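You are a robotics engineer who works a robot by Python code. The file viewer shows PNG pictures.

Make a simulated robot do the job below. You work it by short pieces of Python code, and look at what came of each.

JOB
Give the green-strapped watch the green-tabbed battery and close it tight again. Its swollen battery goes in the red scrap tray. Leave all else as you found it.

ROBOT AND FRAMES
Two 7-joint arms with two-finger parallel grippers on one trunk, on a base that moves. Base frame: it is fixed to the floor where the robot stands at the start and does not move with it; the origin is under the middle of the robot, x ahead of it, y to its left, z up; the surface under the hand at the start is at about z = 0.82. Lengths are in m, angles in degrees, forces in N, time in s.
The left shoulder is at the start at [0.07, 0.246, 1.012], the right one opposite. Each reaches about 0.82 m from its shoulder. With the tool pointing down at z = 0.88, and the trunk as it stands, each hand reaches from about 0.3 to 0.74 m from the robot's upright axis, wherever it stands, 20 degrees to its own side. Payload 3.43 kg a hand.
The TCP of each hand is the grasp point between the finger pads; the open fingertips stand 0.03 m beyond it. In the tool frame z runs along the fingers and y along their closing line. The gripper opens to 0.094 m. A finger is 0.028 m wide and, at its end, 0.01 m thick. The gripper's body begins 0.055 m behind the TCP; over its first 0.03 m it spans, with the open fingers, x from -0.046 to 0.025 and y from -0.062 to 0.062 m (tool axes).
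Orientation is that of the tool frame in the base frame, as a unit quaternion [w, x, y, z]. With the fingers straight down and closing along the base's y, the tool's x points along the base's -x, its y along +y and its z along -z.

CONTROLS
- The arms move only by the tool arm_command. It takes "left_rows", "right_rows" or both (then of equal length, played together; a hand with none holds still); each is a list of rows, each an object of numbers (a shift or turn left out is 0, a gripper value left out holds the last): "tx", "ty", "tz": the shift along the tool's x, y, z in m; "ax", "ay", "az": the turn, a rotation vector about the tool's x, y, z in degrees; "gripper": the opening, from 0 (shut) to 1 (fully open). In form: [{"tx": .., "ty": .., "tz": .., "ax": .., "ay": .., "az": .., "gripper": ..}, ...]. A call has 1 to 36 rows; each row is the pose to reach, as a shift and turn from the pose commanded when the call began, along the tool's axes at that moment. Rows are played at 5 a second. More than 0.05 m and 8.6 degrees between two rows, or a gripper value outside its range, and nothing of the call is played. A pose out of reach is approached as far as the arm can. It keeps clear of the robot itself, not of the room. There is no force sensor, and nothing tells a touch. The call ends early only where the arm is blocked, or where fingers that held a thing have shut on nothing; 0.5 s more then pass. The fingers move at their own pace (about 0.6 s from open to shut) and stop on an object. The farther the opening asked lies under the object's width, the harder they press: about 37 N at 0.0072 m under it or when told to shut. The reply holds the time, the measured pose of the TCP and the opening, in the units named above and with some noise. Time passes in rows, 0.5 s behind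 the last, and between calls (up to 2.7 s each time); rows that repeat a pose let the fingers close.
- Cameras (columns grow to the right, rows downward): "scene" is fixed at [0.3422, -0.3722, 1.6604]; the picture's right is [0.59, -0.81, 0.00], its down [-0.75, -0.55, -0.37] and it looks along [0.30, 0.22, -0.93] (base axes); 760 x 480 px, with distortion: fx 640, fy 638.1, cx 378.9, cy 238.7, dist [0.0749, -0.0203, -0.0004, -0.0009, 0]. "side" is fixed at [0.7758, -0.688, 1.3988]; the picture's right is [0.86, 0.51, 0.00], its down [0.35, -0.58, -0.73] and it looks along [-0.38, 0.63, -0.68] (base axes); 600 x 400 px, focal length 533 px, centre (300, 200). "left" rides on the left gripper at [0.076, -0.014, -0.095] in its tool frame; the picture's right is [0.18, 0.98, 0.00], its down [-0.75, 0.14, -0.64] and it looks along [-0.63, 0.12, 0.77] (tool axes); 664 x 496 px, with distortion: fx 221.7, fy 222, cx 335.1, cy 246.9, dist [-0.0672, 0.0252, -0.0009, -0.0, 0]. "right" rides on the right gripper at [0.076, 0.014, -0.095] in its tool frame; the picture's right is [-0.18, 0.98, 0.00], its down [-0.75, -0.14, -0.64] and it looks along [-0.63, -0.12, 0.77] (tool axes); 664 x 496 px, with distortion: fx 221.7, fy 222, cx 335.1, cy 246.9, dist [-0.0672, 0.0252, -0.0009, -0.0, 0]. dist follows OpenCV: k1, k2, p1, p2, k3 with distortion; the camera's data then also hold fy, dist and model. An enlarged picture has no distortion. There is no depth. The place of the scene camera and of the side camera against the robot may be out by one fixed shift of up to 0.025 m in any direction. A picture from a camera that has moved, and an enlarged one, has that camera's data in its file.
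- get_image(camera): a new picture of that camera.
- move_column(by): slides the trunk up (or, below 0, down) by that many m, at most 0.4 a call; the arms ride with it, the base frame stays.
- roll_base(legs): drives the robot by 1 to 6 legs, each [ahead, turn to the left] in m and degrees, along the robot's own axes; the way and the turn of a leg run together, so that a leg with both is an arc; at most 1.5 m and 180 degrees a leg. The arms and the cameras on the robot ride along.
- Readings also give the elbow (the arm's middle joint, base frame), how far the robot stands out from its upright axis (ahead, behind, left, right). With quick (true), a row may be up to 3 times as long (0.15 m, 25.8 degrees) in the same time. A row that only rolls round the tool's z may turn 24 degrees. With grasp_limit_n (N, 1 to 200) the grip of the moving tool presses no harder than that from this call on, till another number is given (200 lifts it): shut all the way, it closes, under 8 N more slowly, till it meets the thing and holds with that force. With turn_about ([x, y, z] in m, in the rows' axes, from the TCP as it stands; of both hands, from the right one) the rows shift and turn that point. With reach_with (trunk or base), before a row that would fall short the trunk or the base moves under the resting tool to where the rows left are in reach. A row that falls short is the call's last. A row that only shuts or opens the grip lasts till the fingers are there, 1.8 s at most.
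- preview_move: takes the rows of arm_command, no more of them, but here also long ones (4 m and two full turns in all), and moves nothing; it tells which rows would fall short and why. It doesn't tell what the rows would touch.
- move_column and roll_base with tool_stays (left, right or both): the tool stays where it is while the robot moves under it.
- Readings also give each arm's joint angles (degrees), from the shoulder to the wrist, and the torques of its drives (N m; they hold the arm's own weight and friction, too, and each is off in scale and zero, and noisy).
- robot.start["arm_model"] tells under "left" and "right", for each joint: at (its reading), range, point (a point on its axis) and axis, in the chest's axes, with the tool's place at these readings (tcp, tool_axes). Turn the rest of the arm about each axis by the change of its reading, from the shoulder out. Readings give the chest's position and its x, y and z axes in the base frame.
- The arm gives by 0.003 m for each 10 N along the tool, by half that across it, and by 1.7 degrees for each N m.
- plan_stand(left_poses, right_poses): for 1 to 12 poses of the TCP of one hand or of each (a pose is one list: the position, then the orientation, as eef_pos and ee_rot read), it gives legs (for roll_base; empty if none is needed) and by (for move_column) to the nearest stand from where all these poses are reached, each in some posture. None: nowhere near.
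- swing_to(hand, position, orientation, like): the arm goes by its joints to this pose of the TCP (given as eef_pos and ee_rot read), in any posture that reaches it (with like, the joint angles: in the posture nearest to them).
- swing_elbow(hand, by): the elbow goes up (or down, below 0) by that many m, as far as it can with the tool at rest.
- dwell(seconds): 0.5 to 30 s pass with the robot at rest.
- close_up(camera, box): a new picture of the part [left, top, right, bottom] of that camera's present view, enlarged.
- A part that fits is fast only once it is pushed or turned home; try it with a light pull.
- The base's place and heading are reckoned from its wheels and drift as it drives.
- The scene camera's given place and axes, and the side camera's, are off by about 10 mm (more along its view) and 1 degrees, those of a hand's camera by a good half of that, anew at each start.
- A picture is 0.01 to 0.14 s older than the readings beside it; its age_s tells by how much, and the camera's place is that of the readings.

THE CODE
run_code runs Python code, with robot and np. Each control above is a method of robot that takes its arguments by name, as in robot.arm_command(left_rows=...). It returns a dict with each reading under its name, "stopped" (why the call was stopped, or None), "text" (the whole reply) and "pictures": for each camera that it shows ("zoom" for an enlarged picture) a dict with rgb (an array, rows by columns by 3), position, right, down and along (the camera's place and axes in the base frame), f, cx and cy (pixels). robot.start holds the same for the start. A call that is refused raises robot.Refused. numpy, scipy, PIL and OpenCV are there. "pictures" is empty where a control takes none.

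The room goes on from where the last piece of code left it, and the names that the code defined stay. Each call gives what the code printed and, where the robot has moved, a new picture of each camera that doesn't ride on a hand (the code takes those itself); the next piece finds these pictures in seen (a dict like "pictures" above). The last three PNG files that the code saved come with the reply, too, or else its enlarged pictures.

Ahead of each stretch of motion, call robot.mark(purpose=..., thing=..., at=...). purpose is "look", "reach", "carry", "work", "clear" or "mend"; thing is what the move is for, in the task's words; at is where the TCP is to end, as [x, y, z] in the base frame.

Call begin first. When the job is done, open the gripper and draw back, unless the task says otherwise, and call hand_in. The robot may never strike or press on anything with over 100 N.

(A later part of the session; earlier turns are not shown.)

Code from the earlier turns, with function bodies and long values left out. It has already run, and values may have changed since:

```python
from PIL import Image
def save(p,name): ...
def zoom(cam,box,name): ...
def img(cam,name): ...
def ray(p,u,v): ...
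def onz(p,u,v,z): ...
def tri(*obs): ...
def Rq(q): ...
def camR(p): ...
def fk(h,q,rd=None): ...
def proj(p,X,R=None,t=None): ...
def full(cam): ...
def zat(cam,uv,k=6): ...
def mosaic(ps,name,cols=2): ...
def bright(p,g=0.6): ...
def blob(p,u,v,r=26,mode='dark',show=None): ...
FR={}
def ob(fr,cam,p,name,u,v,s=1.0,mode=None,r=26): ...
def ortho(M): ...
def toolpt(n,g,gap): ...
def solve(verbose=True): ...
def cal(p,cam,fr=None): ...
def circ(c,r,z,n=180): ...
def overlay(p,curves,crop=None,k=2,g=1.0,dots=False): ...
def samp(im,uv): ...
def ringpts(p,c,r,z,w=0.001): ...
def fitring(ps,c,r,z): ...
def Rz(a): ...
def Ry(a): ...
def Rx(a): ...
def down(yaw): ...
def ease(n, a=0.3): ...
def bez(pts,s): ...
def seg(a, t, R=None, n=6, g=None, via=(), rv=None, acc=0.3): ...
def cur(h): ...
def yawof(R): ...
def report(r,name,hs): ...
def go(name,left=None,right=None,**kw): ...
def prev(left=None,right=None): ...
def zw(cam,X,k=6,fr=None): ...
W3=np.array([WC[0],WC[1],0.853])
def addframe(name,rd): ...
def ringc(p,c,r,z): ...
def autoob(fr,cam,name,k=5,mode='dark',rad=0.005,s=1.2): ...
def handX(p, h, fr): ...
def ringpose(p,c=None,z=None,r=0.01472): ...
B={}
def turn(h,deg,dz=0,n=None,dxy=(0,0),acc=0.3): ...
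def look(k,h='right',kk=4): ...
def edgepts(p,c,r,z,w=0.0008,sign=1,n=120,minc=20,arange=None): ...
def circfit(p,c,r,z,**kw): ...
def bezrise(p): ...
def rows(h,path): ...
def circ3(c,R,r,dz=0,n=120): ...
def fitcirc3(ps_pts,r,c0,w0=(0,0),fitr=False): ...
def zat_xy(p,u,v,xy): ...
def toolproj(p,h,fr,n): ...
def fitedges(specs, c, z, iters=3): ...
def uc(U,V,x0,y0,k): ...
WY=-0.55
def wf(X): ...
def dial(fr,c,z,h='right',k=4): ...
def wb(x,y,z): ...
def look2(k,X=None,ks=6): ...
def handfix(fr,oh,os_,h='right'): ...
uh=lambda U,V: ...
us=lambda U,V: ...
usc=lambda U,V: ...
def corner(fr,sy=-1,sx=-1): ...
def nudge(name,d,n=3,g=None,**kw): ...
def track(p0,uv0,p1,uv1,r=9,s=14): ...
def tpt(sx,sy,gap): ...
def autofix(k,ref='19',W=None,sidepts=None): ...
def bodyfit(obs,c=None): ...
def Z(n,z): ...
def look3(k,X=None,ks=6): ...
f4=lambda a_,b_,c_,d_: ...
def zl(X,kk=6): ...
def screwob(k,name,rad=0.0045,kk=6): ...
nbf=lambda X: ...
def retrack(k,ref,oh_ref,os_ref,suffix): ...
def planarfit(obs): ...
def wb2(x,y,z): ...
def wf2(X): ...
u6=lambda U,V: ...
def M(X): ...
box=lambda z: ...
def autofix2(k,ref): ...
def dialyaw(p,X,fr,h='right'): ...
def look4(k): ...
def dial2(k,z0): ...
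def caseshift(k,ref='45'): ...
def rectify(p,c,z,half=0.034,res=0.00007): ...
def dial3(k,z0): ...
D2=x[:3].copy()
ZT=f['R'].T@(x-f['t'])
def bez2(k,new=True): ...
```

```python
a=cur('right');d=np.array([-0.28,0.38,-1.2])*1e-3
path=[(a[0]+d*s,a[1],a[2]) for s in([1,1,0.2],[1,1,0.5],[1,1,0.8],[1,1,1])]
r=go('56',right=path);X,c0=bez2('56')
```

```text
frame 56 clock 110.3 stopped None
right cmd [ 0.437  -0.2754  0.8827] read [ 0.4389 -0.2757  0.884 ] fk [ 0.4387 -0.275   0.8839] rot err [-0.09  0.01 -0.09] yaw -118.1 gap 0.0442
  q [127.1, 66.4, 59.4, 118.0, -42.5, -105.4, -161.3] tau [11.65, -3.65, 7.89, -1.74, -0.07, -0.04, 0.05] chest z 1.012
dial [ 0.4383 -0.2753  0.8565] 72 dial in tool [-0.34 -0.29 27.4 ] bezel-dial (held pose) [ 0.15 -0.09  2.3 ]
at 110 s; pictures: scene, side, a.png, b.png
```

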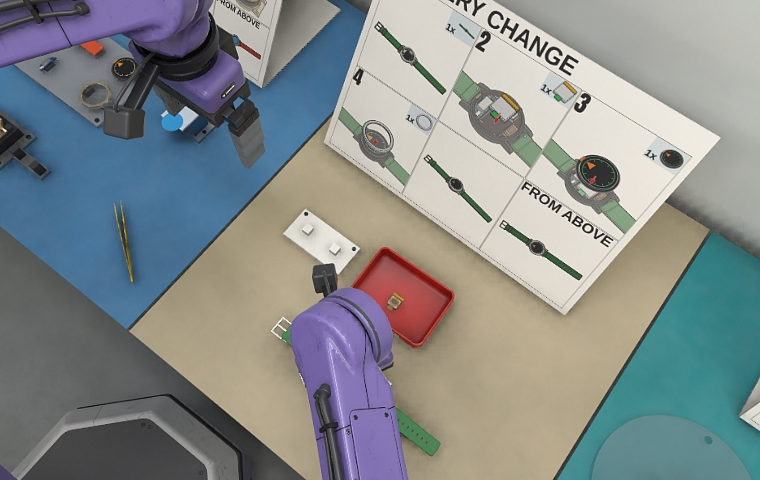

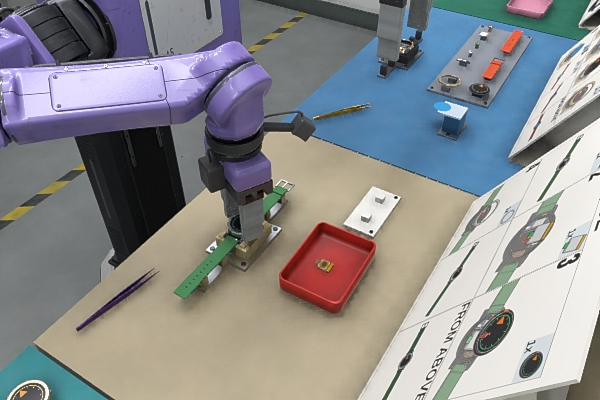

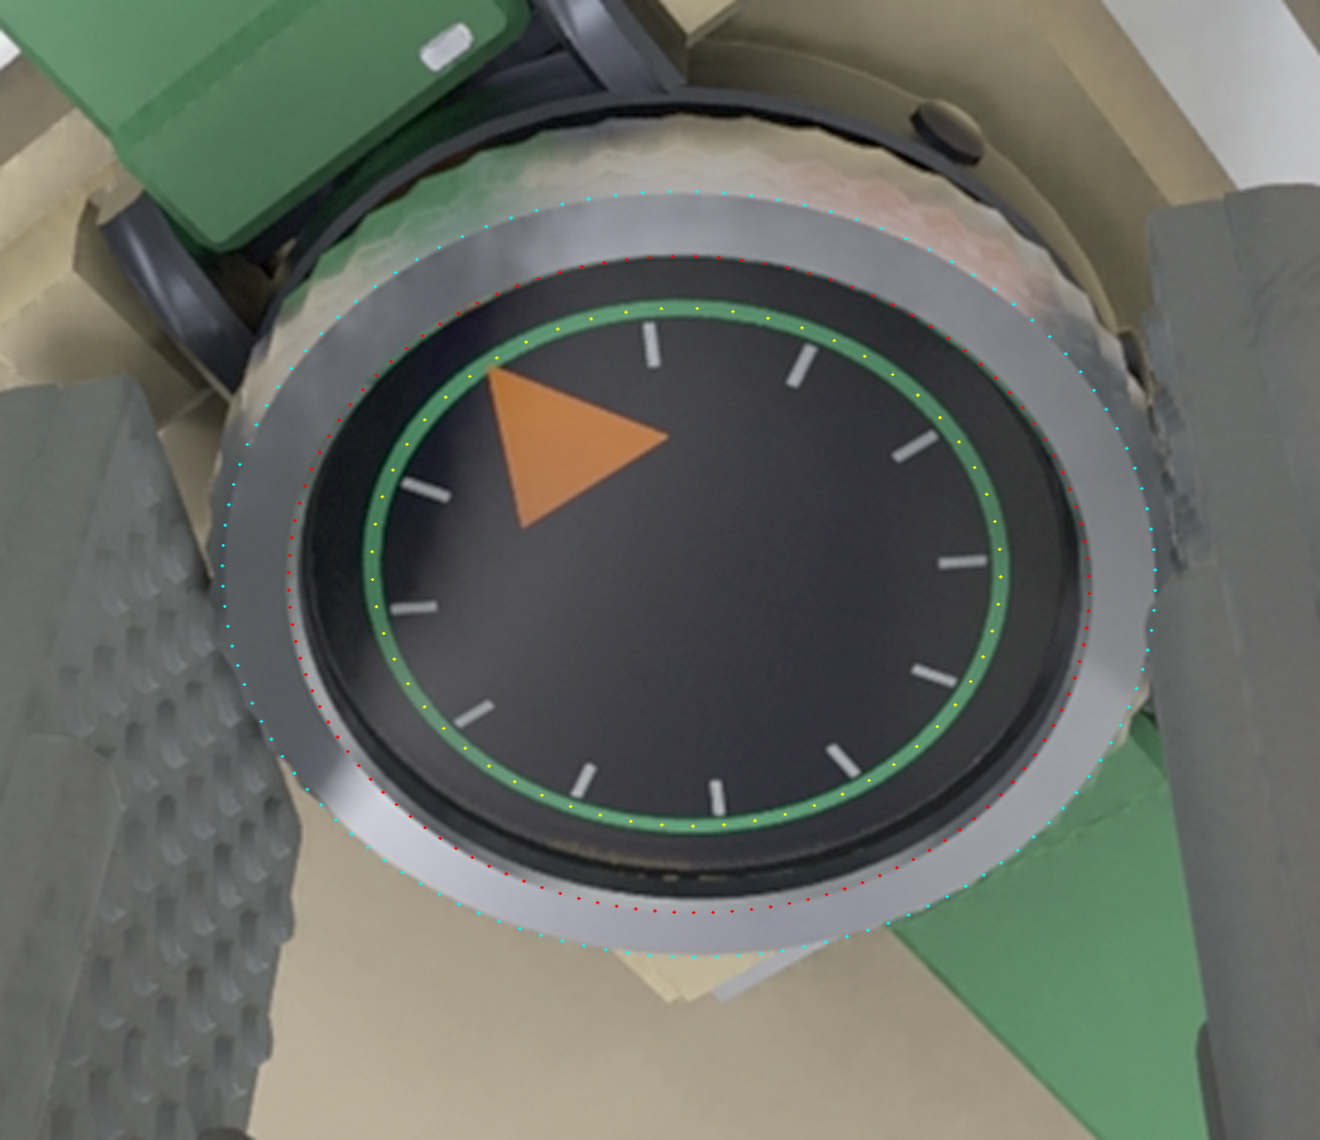

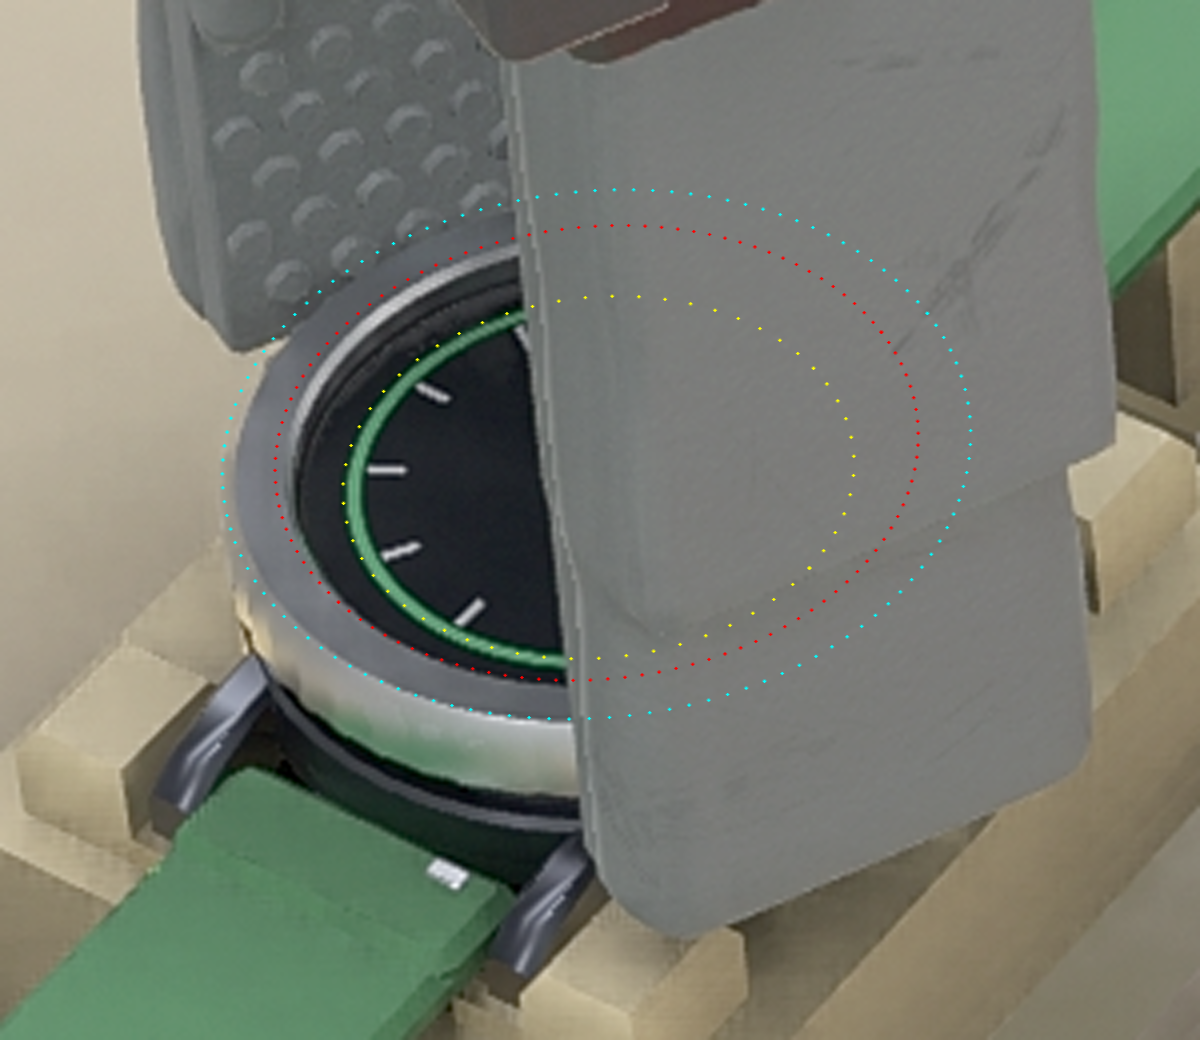

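```python
import inspect
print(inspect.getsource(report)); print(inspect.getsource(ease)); print(WY)
bez2('56')
for k in FR:
    f=FR[k].get('right')
    if f is not None: print(k, {kk:(np.round(v,4) if not hasattr(v,'shape') or v.ndim<2 else '') for kk,v in f.items()})
```

```text
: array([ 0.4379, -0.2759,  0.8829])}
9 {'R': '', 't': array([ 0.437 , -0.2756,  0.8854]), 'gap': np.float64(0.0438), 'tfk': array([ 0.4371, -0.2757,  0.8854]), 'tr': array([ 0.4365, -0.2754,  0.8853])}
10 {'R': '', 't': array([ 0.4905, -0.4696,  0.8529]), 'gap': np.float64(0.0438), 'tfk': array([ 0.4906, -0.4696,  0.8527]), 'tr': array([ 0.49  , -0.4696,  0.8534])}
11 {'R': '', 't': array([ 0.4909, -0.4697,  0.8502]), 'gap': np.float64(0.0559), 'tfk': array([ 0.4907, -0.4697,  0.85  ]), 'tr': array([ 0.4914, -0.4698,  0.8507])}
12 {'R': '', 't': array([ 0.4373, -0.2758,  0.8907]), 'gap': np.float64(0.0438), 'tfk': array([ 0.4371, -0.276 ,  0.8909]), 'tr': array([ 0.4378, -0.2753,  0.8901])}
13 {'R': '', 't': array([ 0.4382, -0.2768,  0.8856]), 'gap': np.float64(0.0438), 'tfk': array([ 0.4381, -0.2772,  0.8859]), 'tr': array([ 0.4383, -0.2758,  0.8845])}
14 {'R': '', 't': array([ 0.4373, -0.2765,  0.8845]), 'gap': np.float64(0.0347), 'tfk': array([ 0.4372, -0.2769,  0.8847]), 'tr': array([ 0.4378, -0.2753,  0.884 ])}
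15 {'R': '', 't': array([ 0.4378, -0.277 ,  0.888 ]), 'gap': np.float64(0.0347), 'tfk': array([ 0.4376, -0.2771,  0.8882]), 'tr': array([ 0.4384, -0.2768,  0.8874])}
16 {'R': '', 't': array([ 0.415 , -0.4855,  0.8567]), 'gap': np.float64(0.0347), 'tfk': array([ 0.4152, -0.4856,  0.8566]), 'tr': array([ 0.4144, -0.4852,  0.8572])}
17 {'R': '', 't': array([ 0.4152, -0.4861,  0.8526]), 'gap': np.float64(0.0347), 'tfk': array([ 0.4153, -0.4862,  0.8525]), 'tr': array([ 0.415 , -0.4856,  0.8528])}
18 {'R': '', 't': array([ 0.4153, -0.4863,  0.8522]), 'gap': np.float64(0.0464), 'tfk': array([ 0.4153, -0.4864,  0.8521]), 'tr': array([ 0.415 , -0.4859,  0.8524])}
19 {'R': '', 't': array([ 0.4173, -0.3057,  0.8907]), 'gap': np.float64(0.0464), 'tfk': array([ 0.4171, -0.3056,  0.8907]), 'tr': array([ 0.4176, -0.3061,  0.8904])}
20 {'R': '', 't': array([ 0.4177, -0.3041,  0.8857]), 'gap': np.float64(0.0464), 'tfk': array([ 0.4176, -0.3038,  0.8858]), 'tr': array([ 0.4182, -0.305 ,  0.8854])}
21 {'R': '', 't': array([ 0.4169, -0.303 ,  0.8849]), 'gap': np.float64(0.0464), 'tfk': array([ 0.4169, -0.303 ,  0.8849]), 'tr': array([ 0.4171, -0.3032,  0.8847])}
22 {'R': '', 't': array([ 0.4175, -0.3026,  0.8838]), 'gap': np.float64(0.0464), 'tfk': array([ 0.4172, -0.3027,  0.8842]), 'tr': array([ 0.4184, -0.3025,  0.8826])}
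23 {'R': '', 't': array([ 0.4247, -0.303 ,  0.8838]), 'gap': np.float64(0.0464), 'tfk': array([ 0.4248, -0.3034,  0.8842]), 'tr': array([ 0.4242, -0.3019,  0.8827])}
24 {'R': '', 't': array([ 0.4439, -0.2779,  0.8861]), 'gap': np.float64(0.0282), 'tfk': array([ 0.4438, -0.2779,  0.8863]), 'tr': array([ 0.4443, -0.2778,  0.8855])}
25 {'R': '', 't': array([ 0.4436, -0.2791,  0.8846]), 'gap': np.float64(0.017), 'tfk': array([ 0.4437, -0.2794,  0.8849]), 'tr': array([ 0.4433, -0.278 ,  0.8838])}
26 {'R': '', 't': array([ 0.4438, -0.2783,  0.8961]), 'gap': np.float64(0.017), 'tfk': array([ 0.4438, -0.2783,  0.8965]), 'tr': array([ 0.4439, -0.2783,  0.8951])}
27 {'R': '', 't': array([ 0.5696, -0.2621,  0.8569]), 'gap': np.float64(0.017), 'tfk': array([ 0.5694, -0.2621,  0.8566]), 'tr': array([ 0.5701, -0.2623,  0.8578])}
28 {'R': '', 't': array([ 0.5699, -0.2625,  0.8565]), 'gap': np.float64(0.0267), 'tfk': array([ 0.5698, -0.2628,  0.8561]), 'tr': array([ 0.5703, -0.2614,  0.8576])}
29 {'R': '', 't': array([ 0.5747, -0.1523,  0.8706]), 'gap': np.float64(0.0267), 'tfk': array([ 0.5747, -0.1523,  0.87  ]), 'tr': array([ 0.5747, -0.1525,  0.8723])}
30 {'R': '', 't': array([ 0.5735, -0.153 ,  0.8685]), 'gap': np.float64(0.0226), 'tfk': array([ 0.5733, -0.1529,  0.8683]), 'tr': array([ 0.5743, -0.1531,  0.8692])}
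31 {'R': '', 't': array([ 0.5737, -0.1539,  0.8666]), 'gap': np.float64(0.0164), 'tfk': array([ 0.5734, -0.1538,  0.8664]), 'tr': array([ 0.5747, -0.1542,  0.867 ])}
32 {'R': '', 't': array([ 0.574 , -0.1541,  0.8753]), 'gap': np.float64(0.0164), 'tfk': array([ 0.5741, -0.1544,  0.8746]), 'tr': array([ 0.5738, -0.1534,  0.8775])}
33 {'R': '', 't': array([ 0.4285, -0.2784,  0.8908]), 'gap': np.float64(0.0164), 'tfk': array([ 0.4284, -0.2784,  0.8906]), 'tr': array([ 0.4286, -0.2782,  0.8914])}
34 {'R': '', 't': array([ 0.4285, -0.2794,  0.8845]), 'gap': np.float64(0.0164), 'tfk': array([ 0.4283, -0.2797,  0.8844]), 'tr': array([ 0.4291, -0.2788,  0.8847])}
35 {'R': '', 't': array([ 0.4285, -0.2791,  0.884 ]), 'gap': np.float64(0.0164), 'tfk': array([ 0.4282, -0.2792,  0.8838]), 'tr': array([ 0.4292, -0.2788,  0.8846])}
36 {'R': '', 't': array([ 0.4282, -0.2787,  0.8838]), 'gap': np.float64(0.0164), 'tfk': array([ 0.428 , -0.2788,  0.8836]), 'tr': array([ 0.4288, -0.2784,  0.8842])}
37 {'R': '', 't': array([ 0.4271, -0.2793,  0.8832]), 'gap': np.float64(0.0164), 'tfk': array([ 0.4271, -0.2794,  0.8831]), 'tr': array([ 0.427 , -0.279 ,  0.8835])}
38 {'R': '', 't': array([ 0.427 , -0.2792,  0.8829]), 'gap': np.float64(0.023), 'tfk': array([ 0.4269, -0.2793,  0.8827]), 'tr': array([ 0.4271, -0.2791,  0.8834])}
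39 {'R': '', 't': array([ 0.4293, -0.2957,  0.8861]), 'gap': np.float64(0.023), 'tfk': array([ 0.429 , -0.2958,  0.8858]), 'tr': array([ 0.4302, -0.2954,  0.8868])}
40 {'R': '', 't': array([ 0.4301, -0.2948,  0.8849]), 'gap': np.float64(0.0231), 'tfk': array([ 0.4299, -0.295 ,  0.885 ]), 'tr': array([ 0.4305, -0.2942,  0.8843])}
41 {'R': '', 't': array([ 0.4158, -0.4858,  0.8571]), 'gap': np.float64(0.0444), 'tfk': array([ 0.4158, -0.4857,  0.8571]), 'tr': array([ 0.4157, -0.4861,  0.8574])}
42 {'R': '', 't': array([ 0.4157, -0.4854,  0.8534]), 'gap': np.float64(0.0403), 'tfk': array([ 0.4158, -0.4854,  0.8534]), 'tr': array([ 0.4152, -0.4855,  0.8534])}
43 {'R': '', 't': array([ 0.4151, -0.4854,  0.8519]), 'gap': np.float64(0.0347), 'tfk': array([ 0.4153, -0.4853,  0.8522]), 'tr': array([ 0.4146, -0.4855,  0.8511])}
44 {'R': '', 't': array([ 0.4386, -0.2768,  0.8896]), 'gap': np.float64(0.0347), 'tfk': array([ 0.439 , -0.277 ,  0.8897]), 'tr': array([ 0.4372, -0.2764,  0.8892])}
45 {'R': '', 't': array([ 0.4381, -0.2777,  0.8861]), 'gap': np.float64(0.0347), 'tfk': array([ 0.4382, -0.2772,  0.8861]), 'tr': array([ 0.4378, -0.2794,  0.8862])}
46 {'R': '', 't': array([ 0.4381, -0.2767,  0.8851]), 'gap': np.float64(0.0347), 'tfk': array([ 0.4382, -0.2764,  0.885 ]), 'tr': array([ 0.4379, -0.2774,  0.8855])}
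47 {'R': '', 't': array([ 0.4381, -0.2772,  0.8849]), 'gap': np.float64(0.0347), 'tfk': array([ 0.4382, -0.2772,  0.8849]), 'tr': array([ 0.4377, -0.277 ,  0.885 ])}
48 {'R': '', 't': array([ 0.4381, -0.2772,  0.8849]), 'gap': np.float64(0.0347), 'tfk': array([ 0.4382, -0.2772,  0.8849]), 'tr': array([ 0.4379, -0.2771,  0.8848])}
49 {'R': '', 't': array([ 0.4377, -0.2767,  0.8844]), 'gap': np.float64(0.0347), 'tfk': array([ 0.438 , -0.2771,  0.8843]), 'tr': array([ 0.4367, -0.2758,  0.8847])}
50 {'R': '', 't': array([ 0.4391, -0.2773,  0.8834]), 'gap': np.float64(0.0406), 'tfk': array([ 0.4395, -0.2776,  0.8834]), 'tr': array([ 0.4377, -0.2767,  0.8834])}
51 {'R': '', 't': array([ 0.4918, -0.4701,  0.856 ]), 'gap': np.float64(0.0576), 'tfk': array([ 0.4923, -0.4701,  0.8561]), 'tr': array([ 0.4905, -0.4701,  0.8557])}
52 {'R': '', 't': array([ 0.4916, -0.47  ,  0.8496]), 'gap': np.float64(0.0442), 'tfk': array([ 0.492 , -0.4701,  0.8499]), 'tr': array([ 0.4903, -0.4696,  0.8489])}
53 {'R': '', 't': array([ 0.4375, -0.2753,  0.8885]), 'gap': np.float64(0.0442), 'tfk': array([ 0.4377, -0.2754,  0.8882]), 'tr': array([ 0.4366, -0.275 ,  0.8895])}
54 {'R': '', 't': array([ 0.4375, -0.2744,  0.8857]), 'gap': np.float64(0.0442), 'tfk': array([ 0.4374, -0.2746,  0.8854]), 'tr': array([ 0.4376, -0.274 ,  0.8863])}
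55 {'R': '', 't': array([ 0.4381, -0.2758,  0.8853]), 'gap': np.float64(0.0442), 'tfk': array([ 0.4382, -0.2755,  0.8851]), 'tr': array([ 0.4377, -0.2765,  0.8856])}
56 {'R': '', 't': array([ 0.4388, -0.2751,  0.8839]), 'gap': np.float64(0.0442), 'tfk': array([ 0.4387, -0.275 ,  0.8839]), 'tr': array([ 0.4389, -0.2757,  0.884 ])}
at 110 s; pictures: a.png, b.png
```

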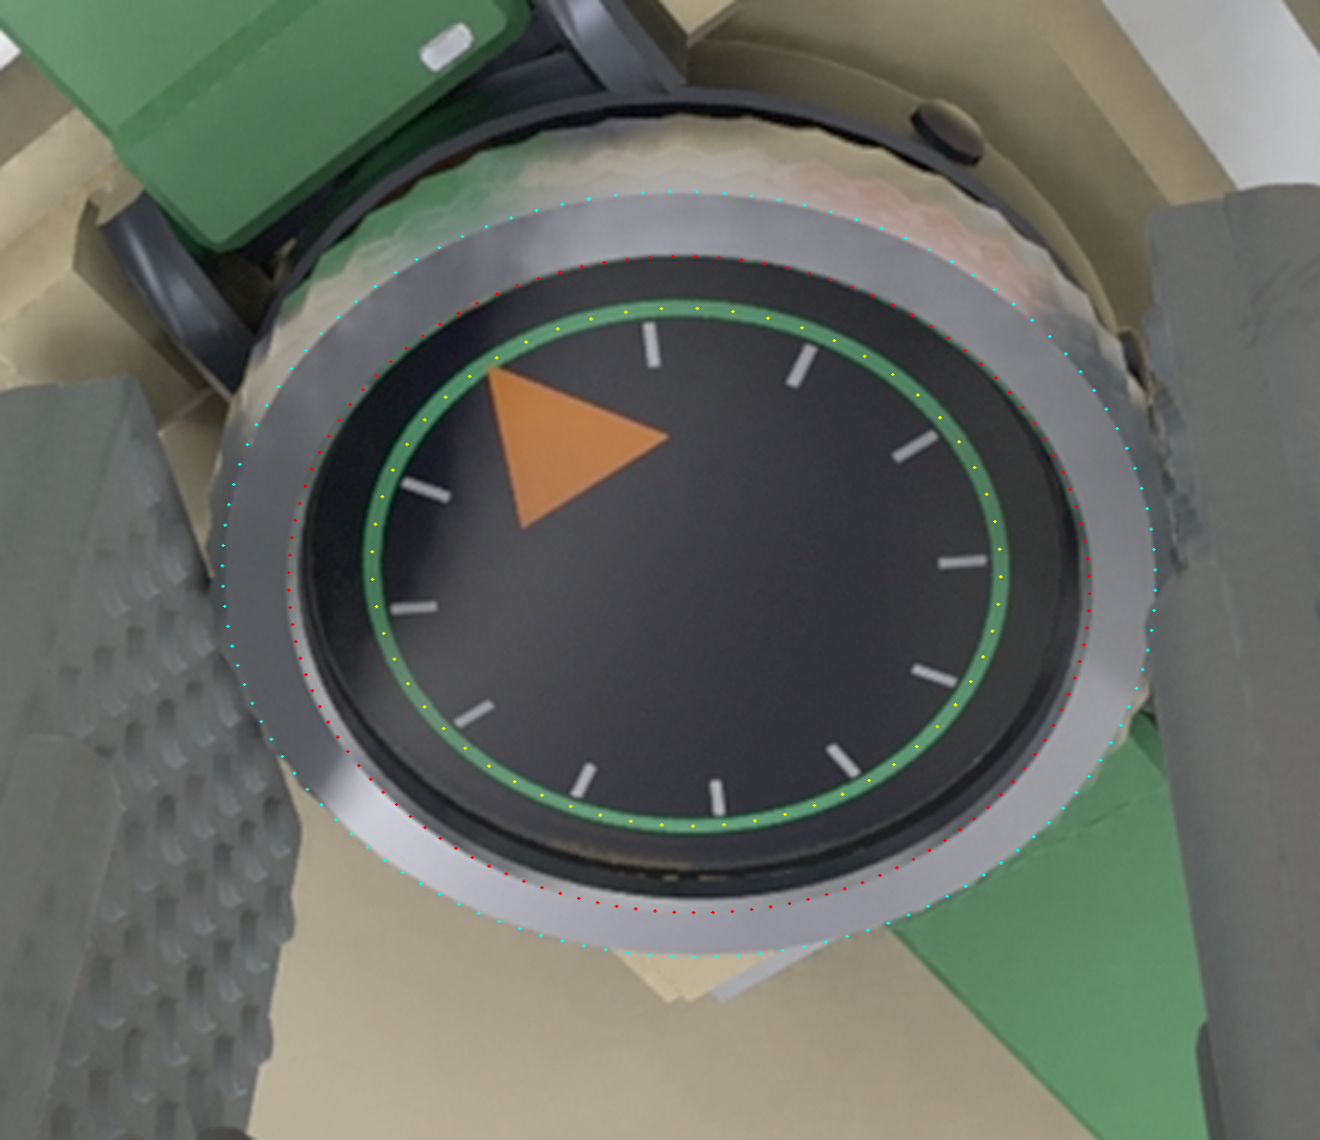

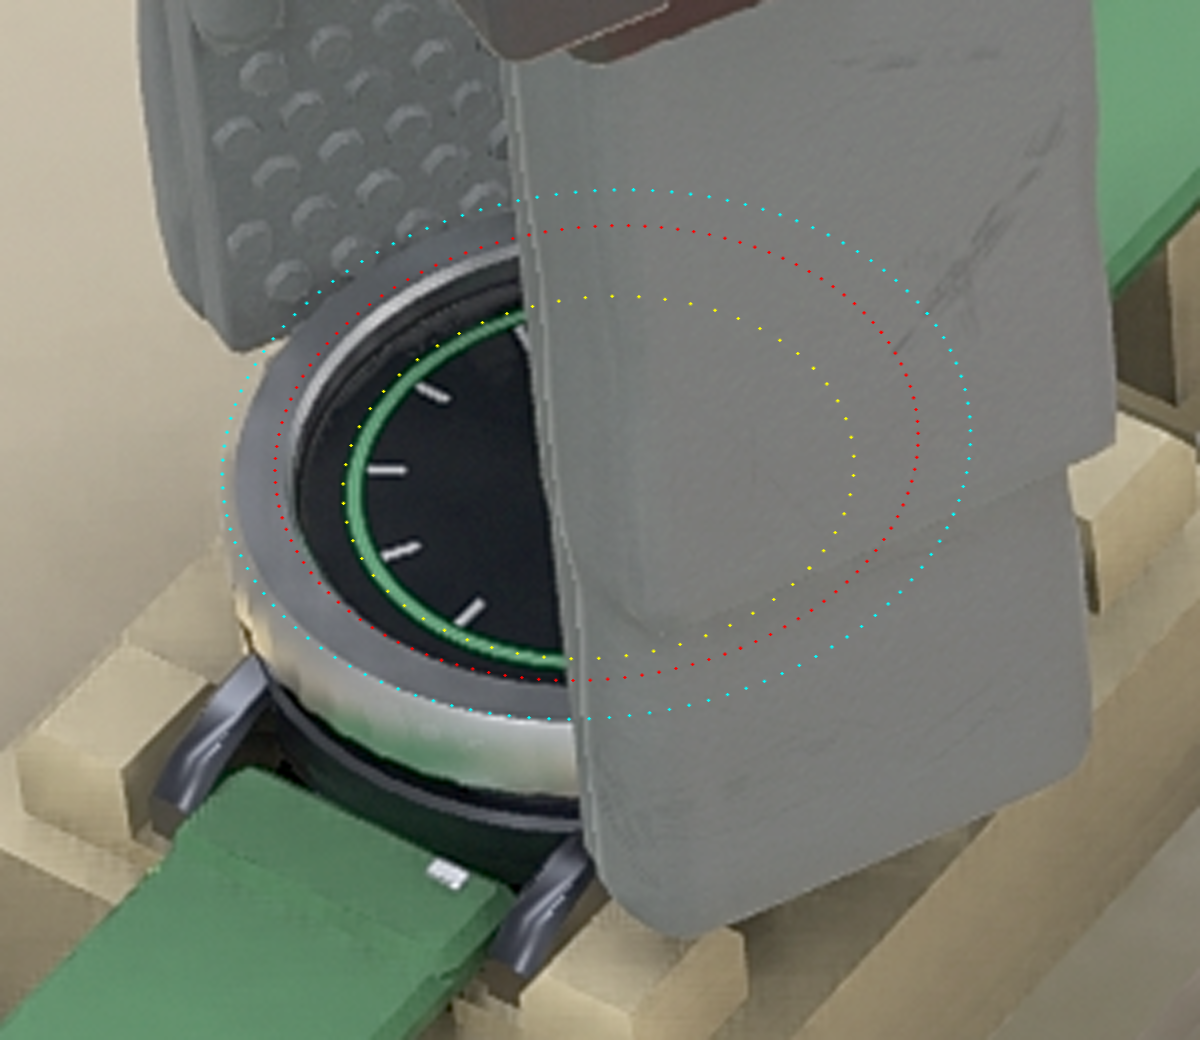

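```python
print(WY)
bez2('56',new=False)
for k in list(FR)[:10]:
    f=FR[k].get('right')
    if f is not None: print(k, f['t'].round(4), f['tfk'].round(4), f['tr'].round(4), round(f['gap'],4), np.degrees(np.arctan2(f['R'][1,0],f['R'][0,0])).round(1), f['R'][:,2].round(4))
print(FR['56']['right']['R'][:,2])
p=turn('right',-180,dz=-0.0018,n=14);prev(right=p)
import os
for f in ['a.png','b.png']: os.remove(f)
```

```text
-0.55
dial [ 0.4383 -0.2753  0.8565] 72 dial in tool [-0.33 -0.29 27.4 ] bezel-dial (held pose) [ 0.15 -0.1   2.29]
0 [ 0.3897 -0.4385  0.9951] [ 0.3898 -0.4384  0.9951] [ 0.3895 -0.4388  0.995 ] 0.0941 -180.0 [ 0.0004  0.0003 -1.    ]
1 [ 0.437  -0.2759  0.8978] [ 0.4372 -0.2756  0.8976] [ 0.4363 -0.277   0.8983] 0.0638 60.0 [-0.0024 -0.0013 -1.    ]
2 [ 0.4365 -0.2755  0.881 ] [ 0.4365 -0.2752  0.8812] [ 0.4363 -0.2763  0.8801] 0.0439 60.0 [-0.0027 -0.0005 -1.    ]
3 [ 0.4378 -0.2754  0.8813] [ 0.4375 -0.2752  0.8814] [ 0.4387 -0.2761  0.881 ] 0.0436 149.9 [ 0.0011 -0.0043 -1.    ]
4 [ 0.4367 -0.276   0.8819] [ 0.4366 -0.2757  0.8816] [ 0.437  -0.277   0.8828] 0.0436 -10.1 [-0.0033 -0.0001 -1.    ]
5 [ 0.4367 -0.276   0.8839] [ 0.4371 -0.2762  0.8842] [ 0.4356 -0.2755  0.8832] 0.0436 62.0 [ 0.0023  0.0026 -1.    ]
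6 [ 0.4377 -0.2762  0.8812] [ 0.4376 -0.2763  0.8811] [ 0.438  -0.2759  0.8812] 0.0556 50.0 [-0.0003  0.0038 -1.    ]
7 [ 0.438  -0.2764  0.8831] [ 0.4379 -0.2764  0.8831] [ 0.4381 -0.2762  0.8831] 0.0438 -110.0 [-0.0036 -0.0033 -1.    ]
8 [ 0.4375 -0.2756  0.8827] [ 0.4374 -0.2755  0.8827] [ 0.4379 -0.2759  0.8829] 0.0438 62.0 [ 0.0024 -0.004  -1.    ]
9 [ 0.437  -0.2756  0.8854] [ 0.4371 -0.2757  0.8854] [ 0.4365 -0.2754  0.8853] 0.0438 61.9 [ 0.0011 -0.0048 -1.    ]
[-0.0001 -0.0015 -1.    ]
every row is in reach
at 110 s; pictures: scene, side
```

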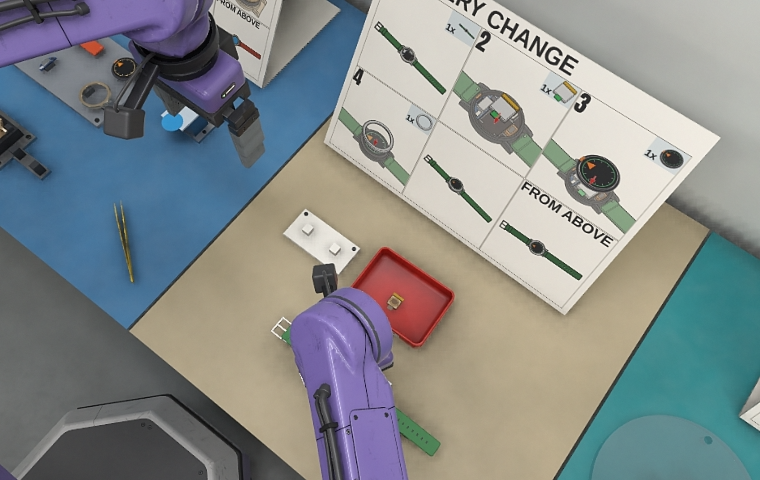

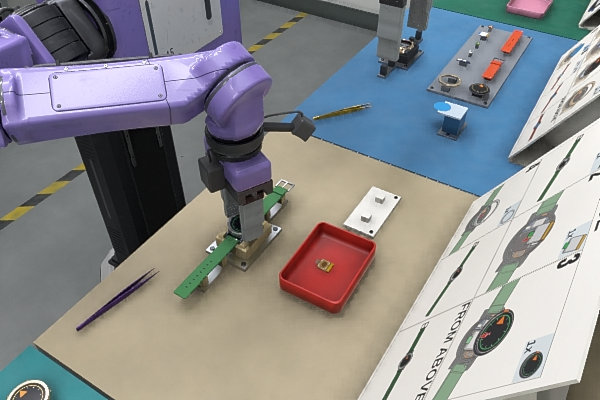

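```python
robot.mark(purpose='work',thing='screw the bezel tight on the green-strapped watch',at=[0.437,-0.2756,0.8805])
a=cur('right')
p1=seg(a,a[0]+[0,-0.0001,-0.0016],n=3)
p2=seg(p1[-1],p1[-1][0]+[0,-0.0001,-0.0003],n=11,rv=np.array([0,0,np.radians(-135)]))
r=go('57',right=p1+p2,grasp_limit_n=25)
bez2('57')
```

```text
frame 57 clock 113.7 stopped None
right cmd [ 0.437  -0.2756  0.8808] read [ 0.4383 -0.2767  0.8839] fk [ 0.4379 -0.2763  0.8822] rot err [-0.09 -0.28  0.36] yaw 107.4 gap 0.0441
  q [144.2, 60.2, 39.2, 118.3, -41.1, -93.8, -34.6] tau [10.15, -5.42, 6.07, -2.24, -0.16, 0.13, 0.12] chest z 1.0115
dial [ 0.4382 -0.2762  0.8565] 72 dial in tool [-0.21 -0.13 26.14] bezel-dial (held pose) [-0.07  0.13  1.03]
at 114 s; pictures: scene, side, a.png, b.png
```

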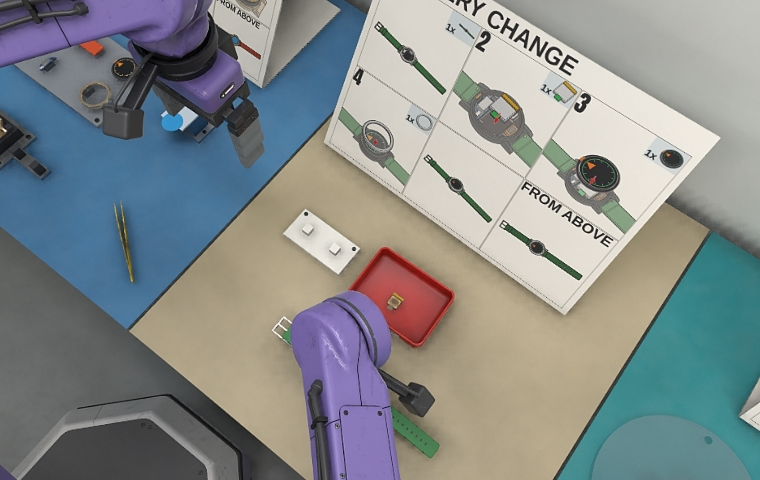

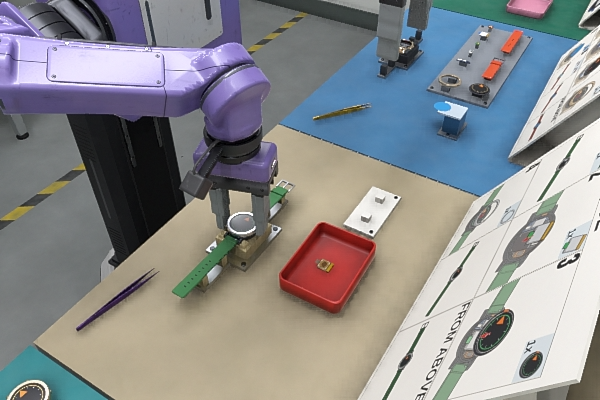

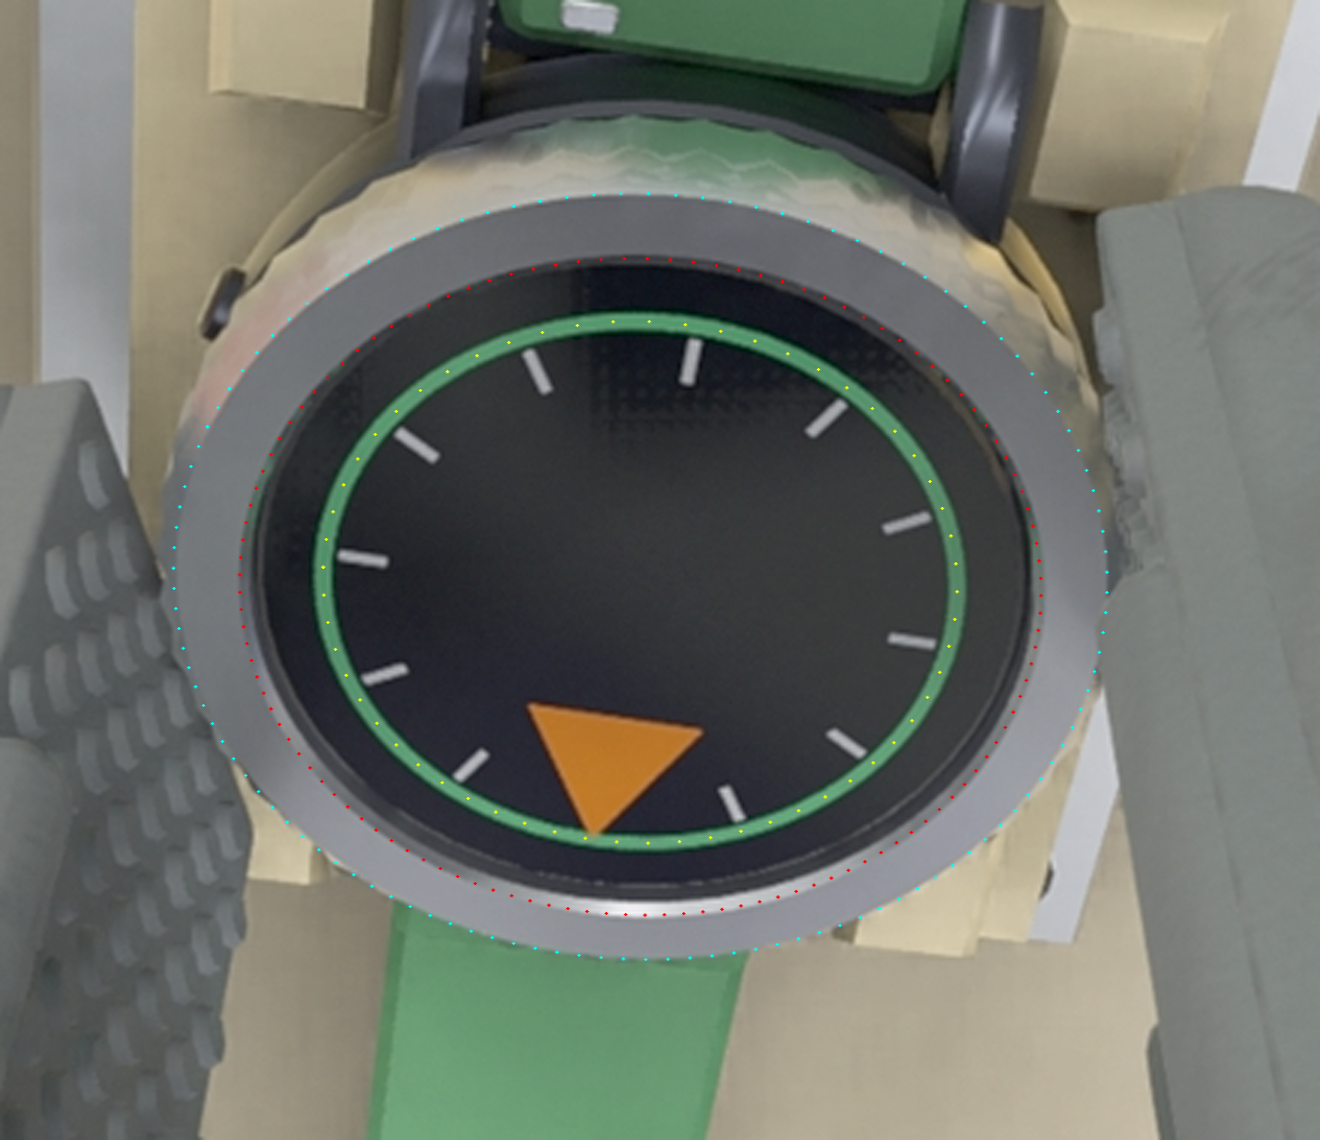

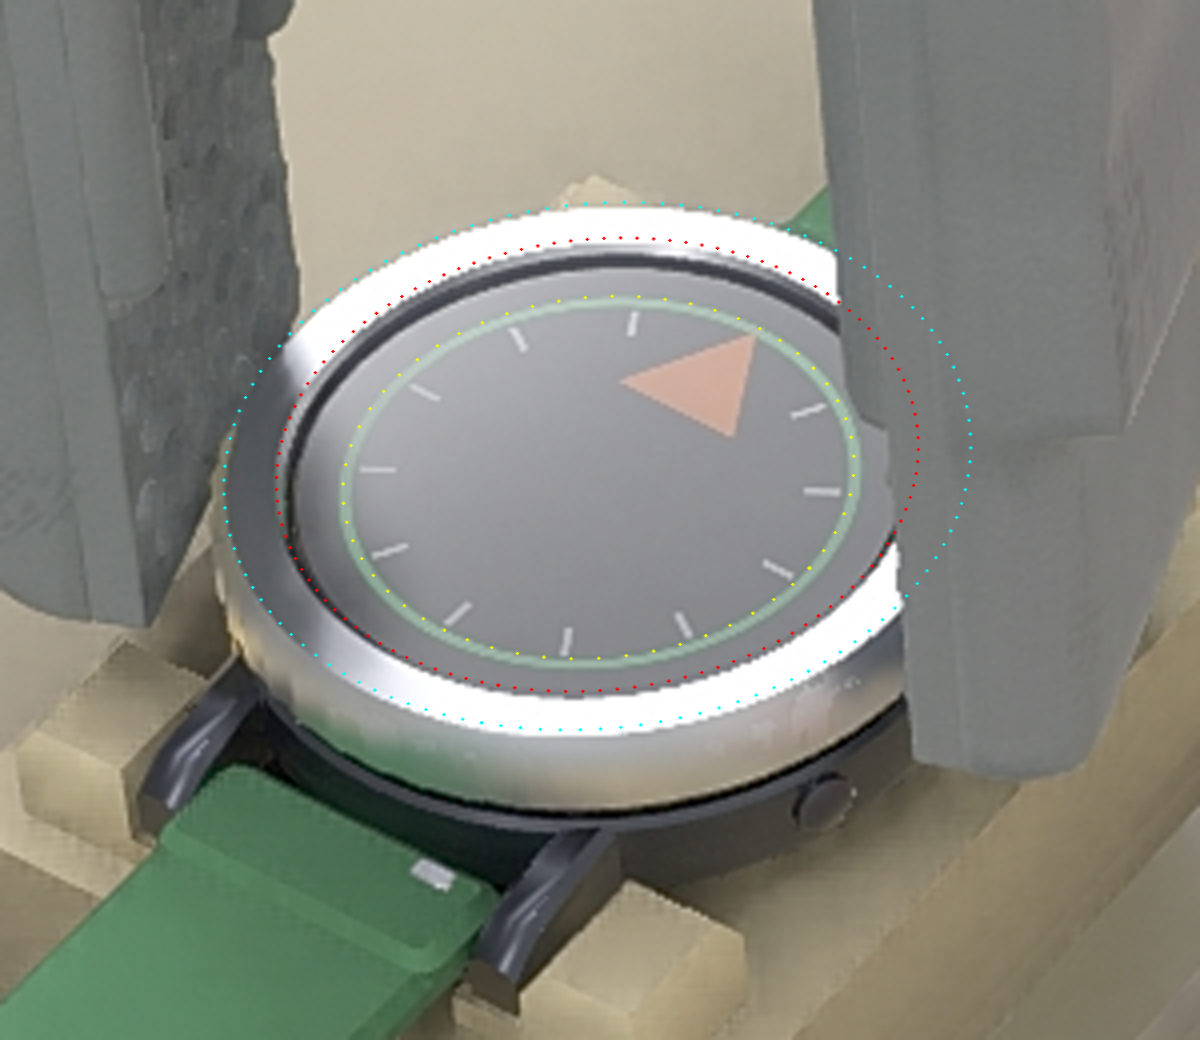

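```python
for d in (-205,-215,-227,-237):
    p=turn('right',d,dz=-0.0005,n=16);print(d,end=' ');prev(right=p)
print([ (j['range']) for j in robot.start['arm_model']['right']['joints']] if 'joints' in robot.start['arm_model']['right'] else robot.start['arm_model']['right'])
bezrise(B['57'])
```

```text
-205 every row is in reach
-215 every row is in reach
-227 every row is in reach
-237 every row is in reach
{'at': [169.6, -5.84, -37.15, 109.18, 34.1, -78.45, -18.76], 'range': [[-66.0, 170.0], [-23.0, 147.0], [-147.0, 147.0], [2.0, 144.0], [-164.0, 164.0], [-164.0, 164.0], [-172.0, 172.0]], 'point': [[0.0699, -0.1769, 0.0001], [0.0699, -0.2461, 0.0001], [0.0855, -0.2373, 0.0851], [0.1454, -0.2345, 0.281], [0.2322, -0.3018, 0.2647], [0.3896, -0.4384, 0.1737], [0.3897, -0.4385, 0.1187]], 'axis': [[0.0, -1.0, 0.0002], [0.9836, 0.0, -0.1804], [0.1795, 0.1019, 0.9785], [0.5794, 0.7929, -0.1888], [0.692, -0.6009, -0.4], [-0.2784, -0.82, -0.5001], [0.0002, -0.0002, -1.0]], 'slides': [False, False, False, False, False, False, False], 'tcp': [0.3897, -0.4385, -0.0163], 'tool_axes': [[-1.0, 0.0, -0.0002], [0.0, 1.0, -0.0002], [0.0002, -0.0002, -1.0]]}
dial off [ 1.22 -0.36] r 14.73 as rise -0.63 | bezel r 18.3 above dial 0.49 lateral -0.1
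at 114 s; pictures: scene, side
```

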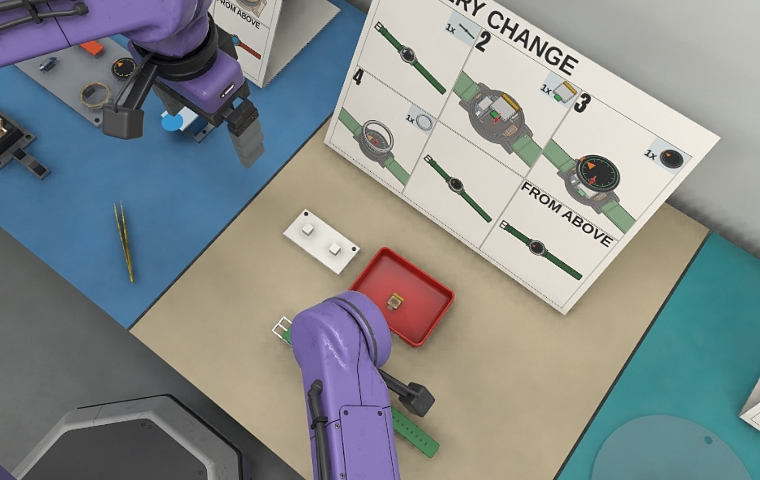

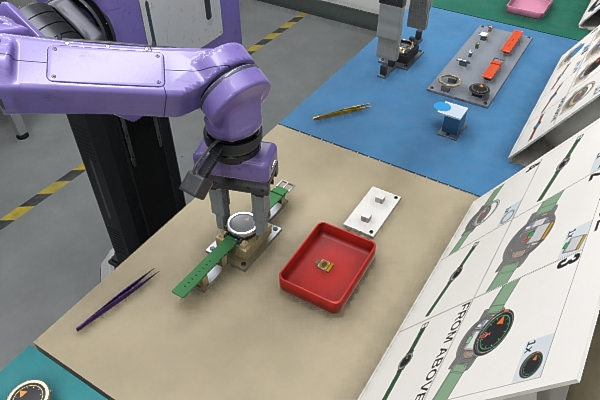

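```python
p=turn('right',-237,dz=-0.0004,n=18,dxy=(0.0002,-0.0001),acc=0.25)
r=go('58',right=p)
bez2('58');bezrise(B['58'])
```

```text
frame 58 clock 117.8 stopped None
right cmd [ 0.4372 -0.2757  0.8804] read [ 0.438  -0.2767  0.8817] fk [ 0.438  -0.2776  0.8835] rot err [ 0.11 -0.06  0.06] yaw -129.9 gap 0.0442
  q [164.6, 8.4, -1.3, 118.1, 3.9, -54.4, 148.1] tau [9.44, -1.86, 0.42, -4.82, -0.11, 0.17, 0.15] chest z 1.0132
dial [ 0.4379 -0.2776  0.8574] 62 dial in tool [-0.28  0.07 25.59] bezel-dial (held pose) [-0.18  0.06  0.48]
dial off [ 0.37 -2.2 ] r 14.86 as rise 1.46 | bezel r 18.39 above dial -0.09 lateral 0.06
at 118 s; pictures: scene, side, a.png, b.png
```

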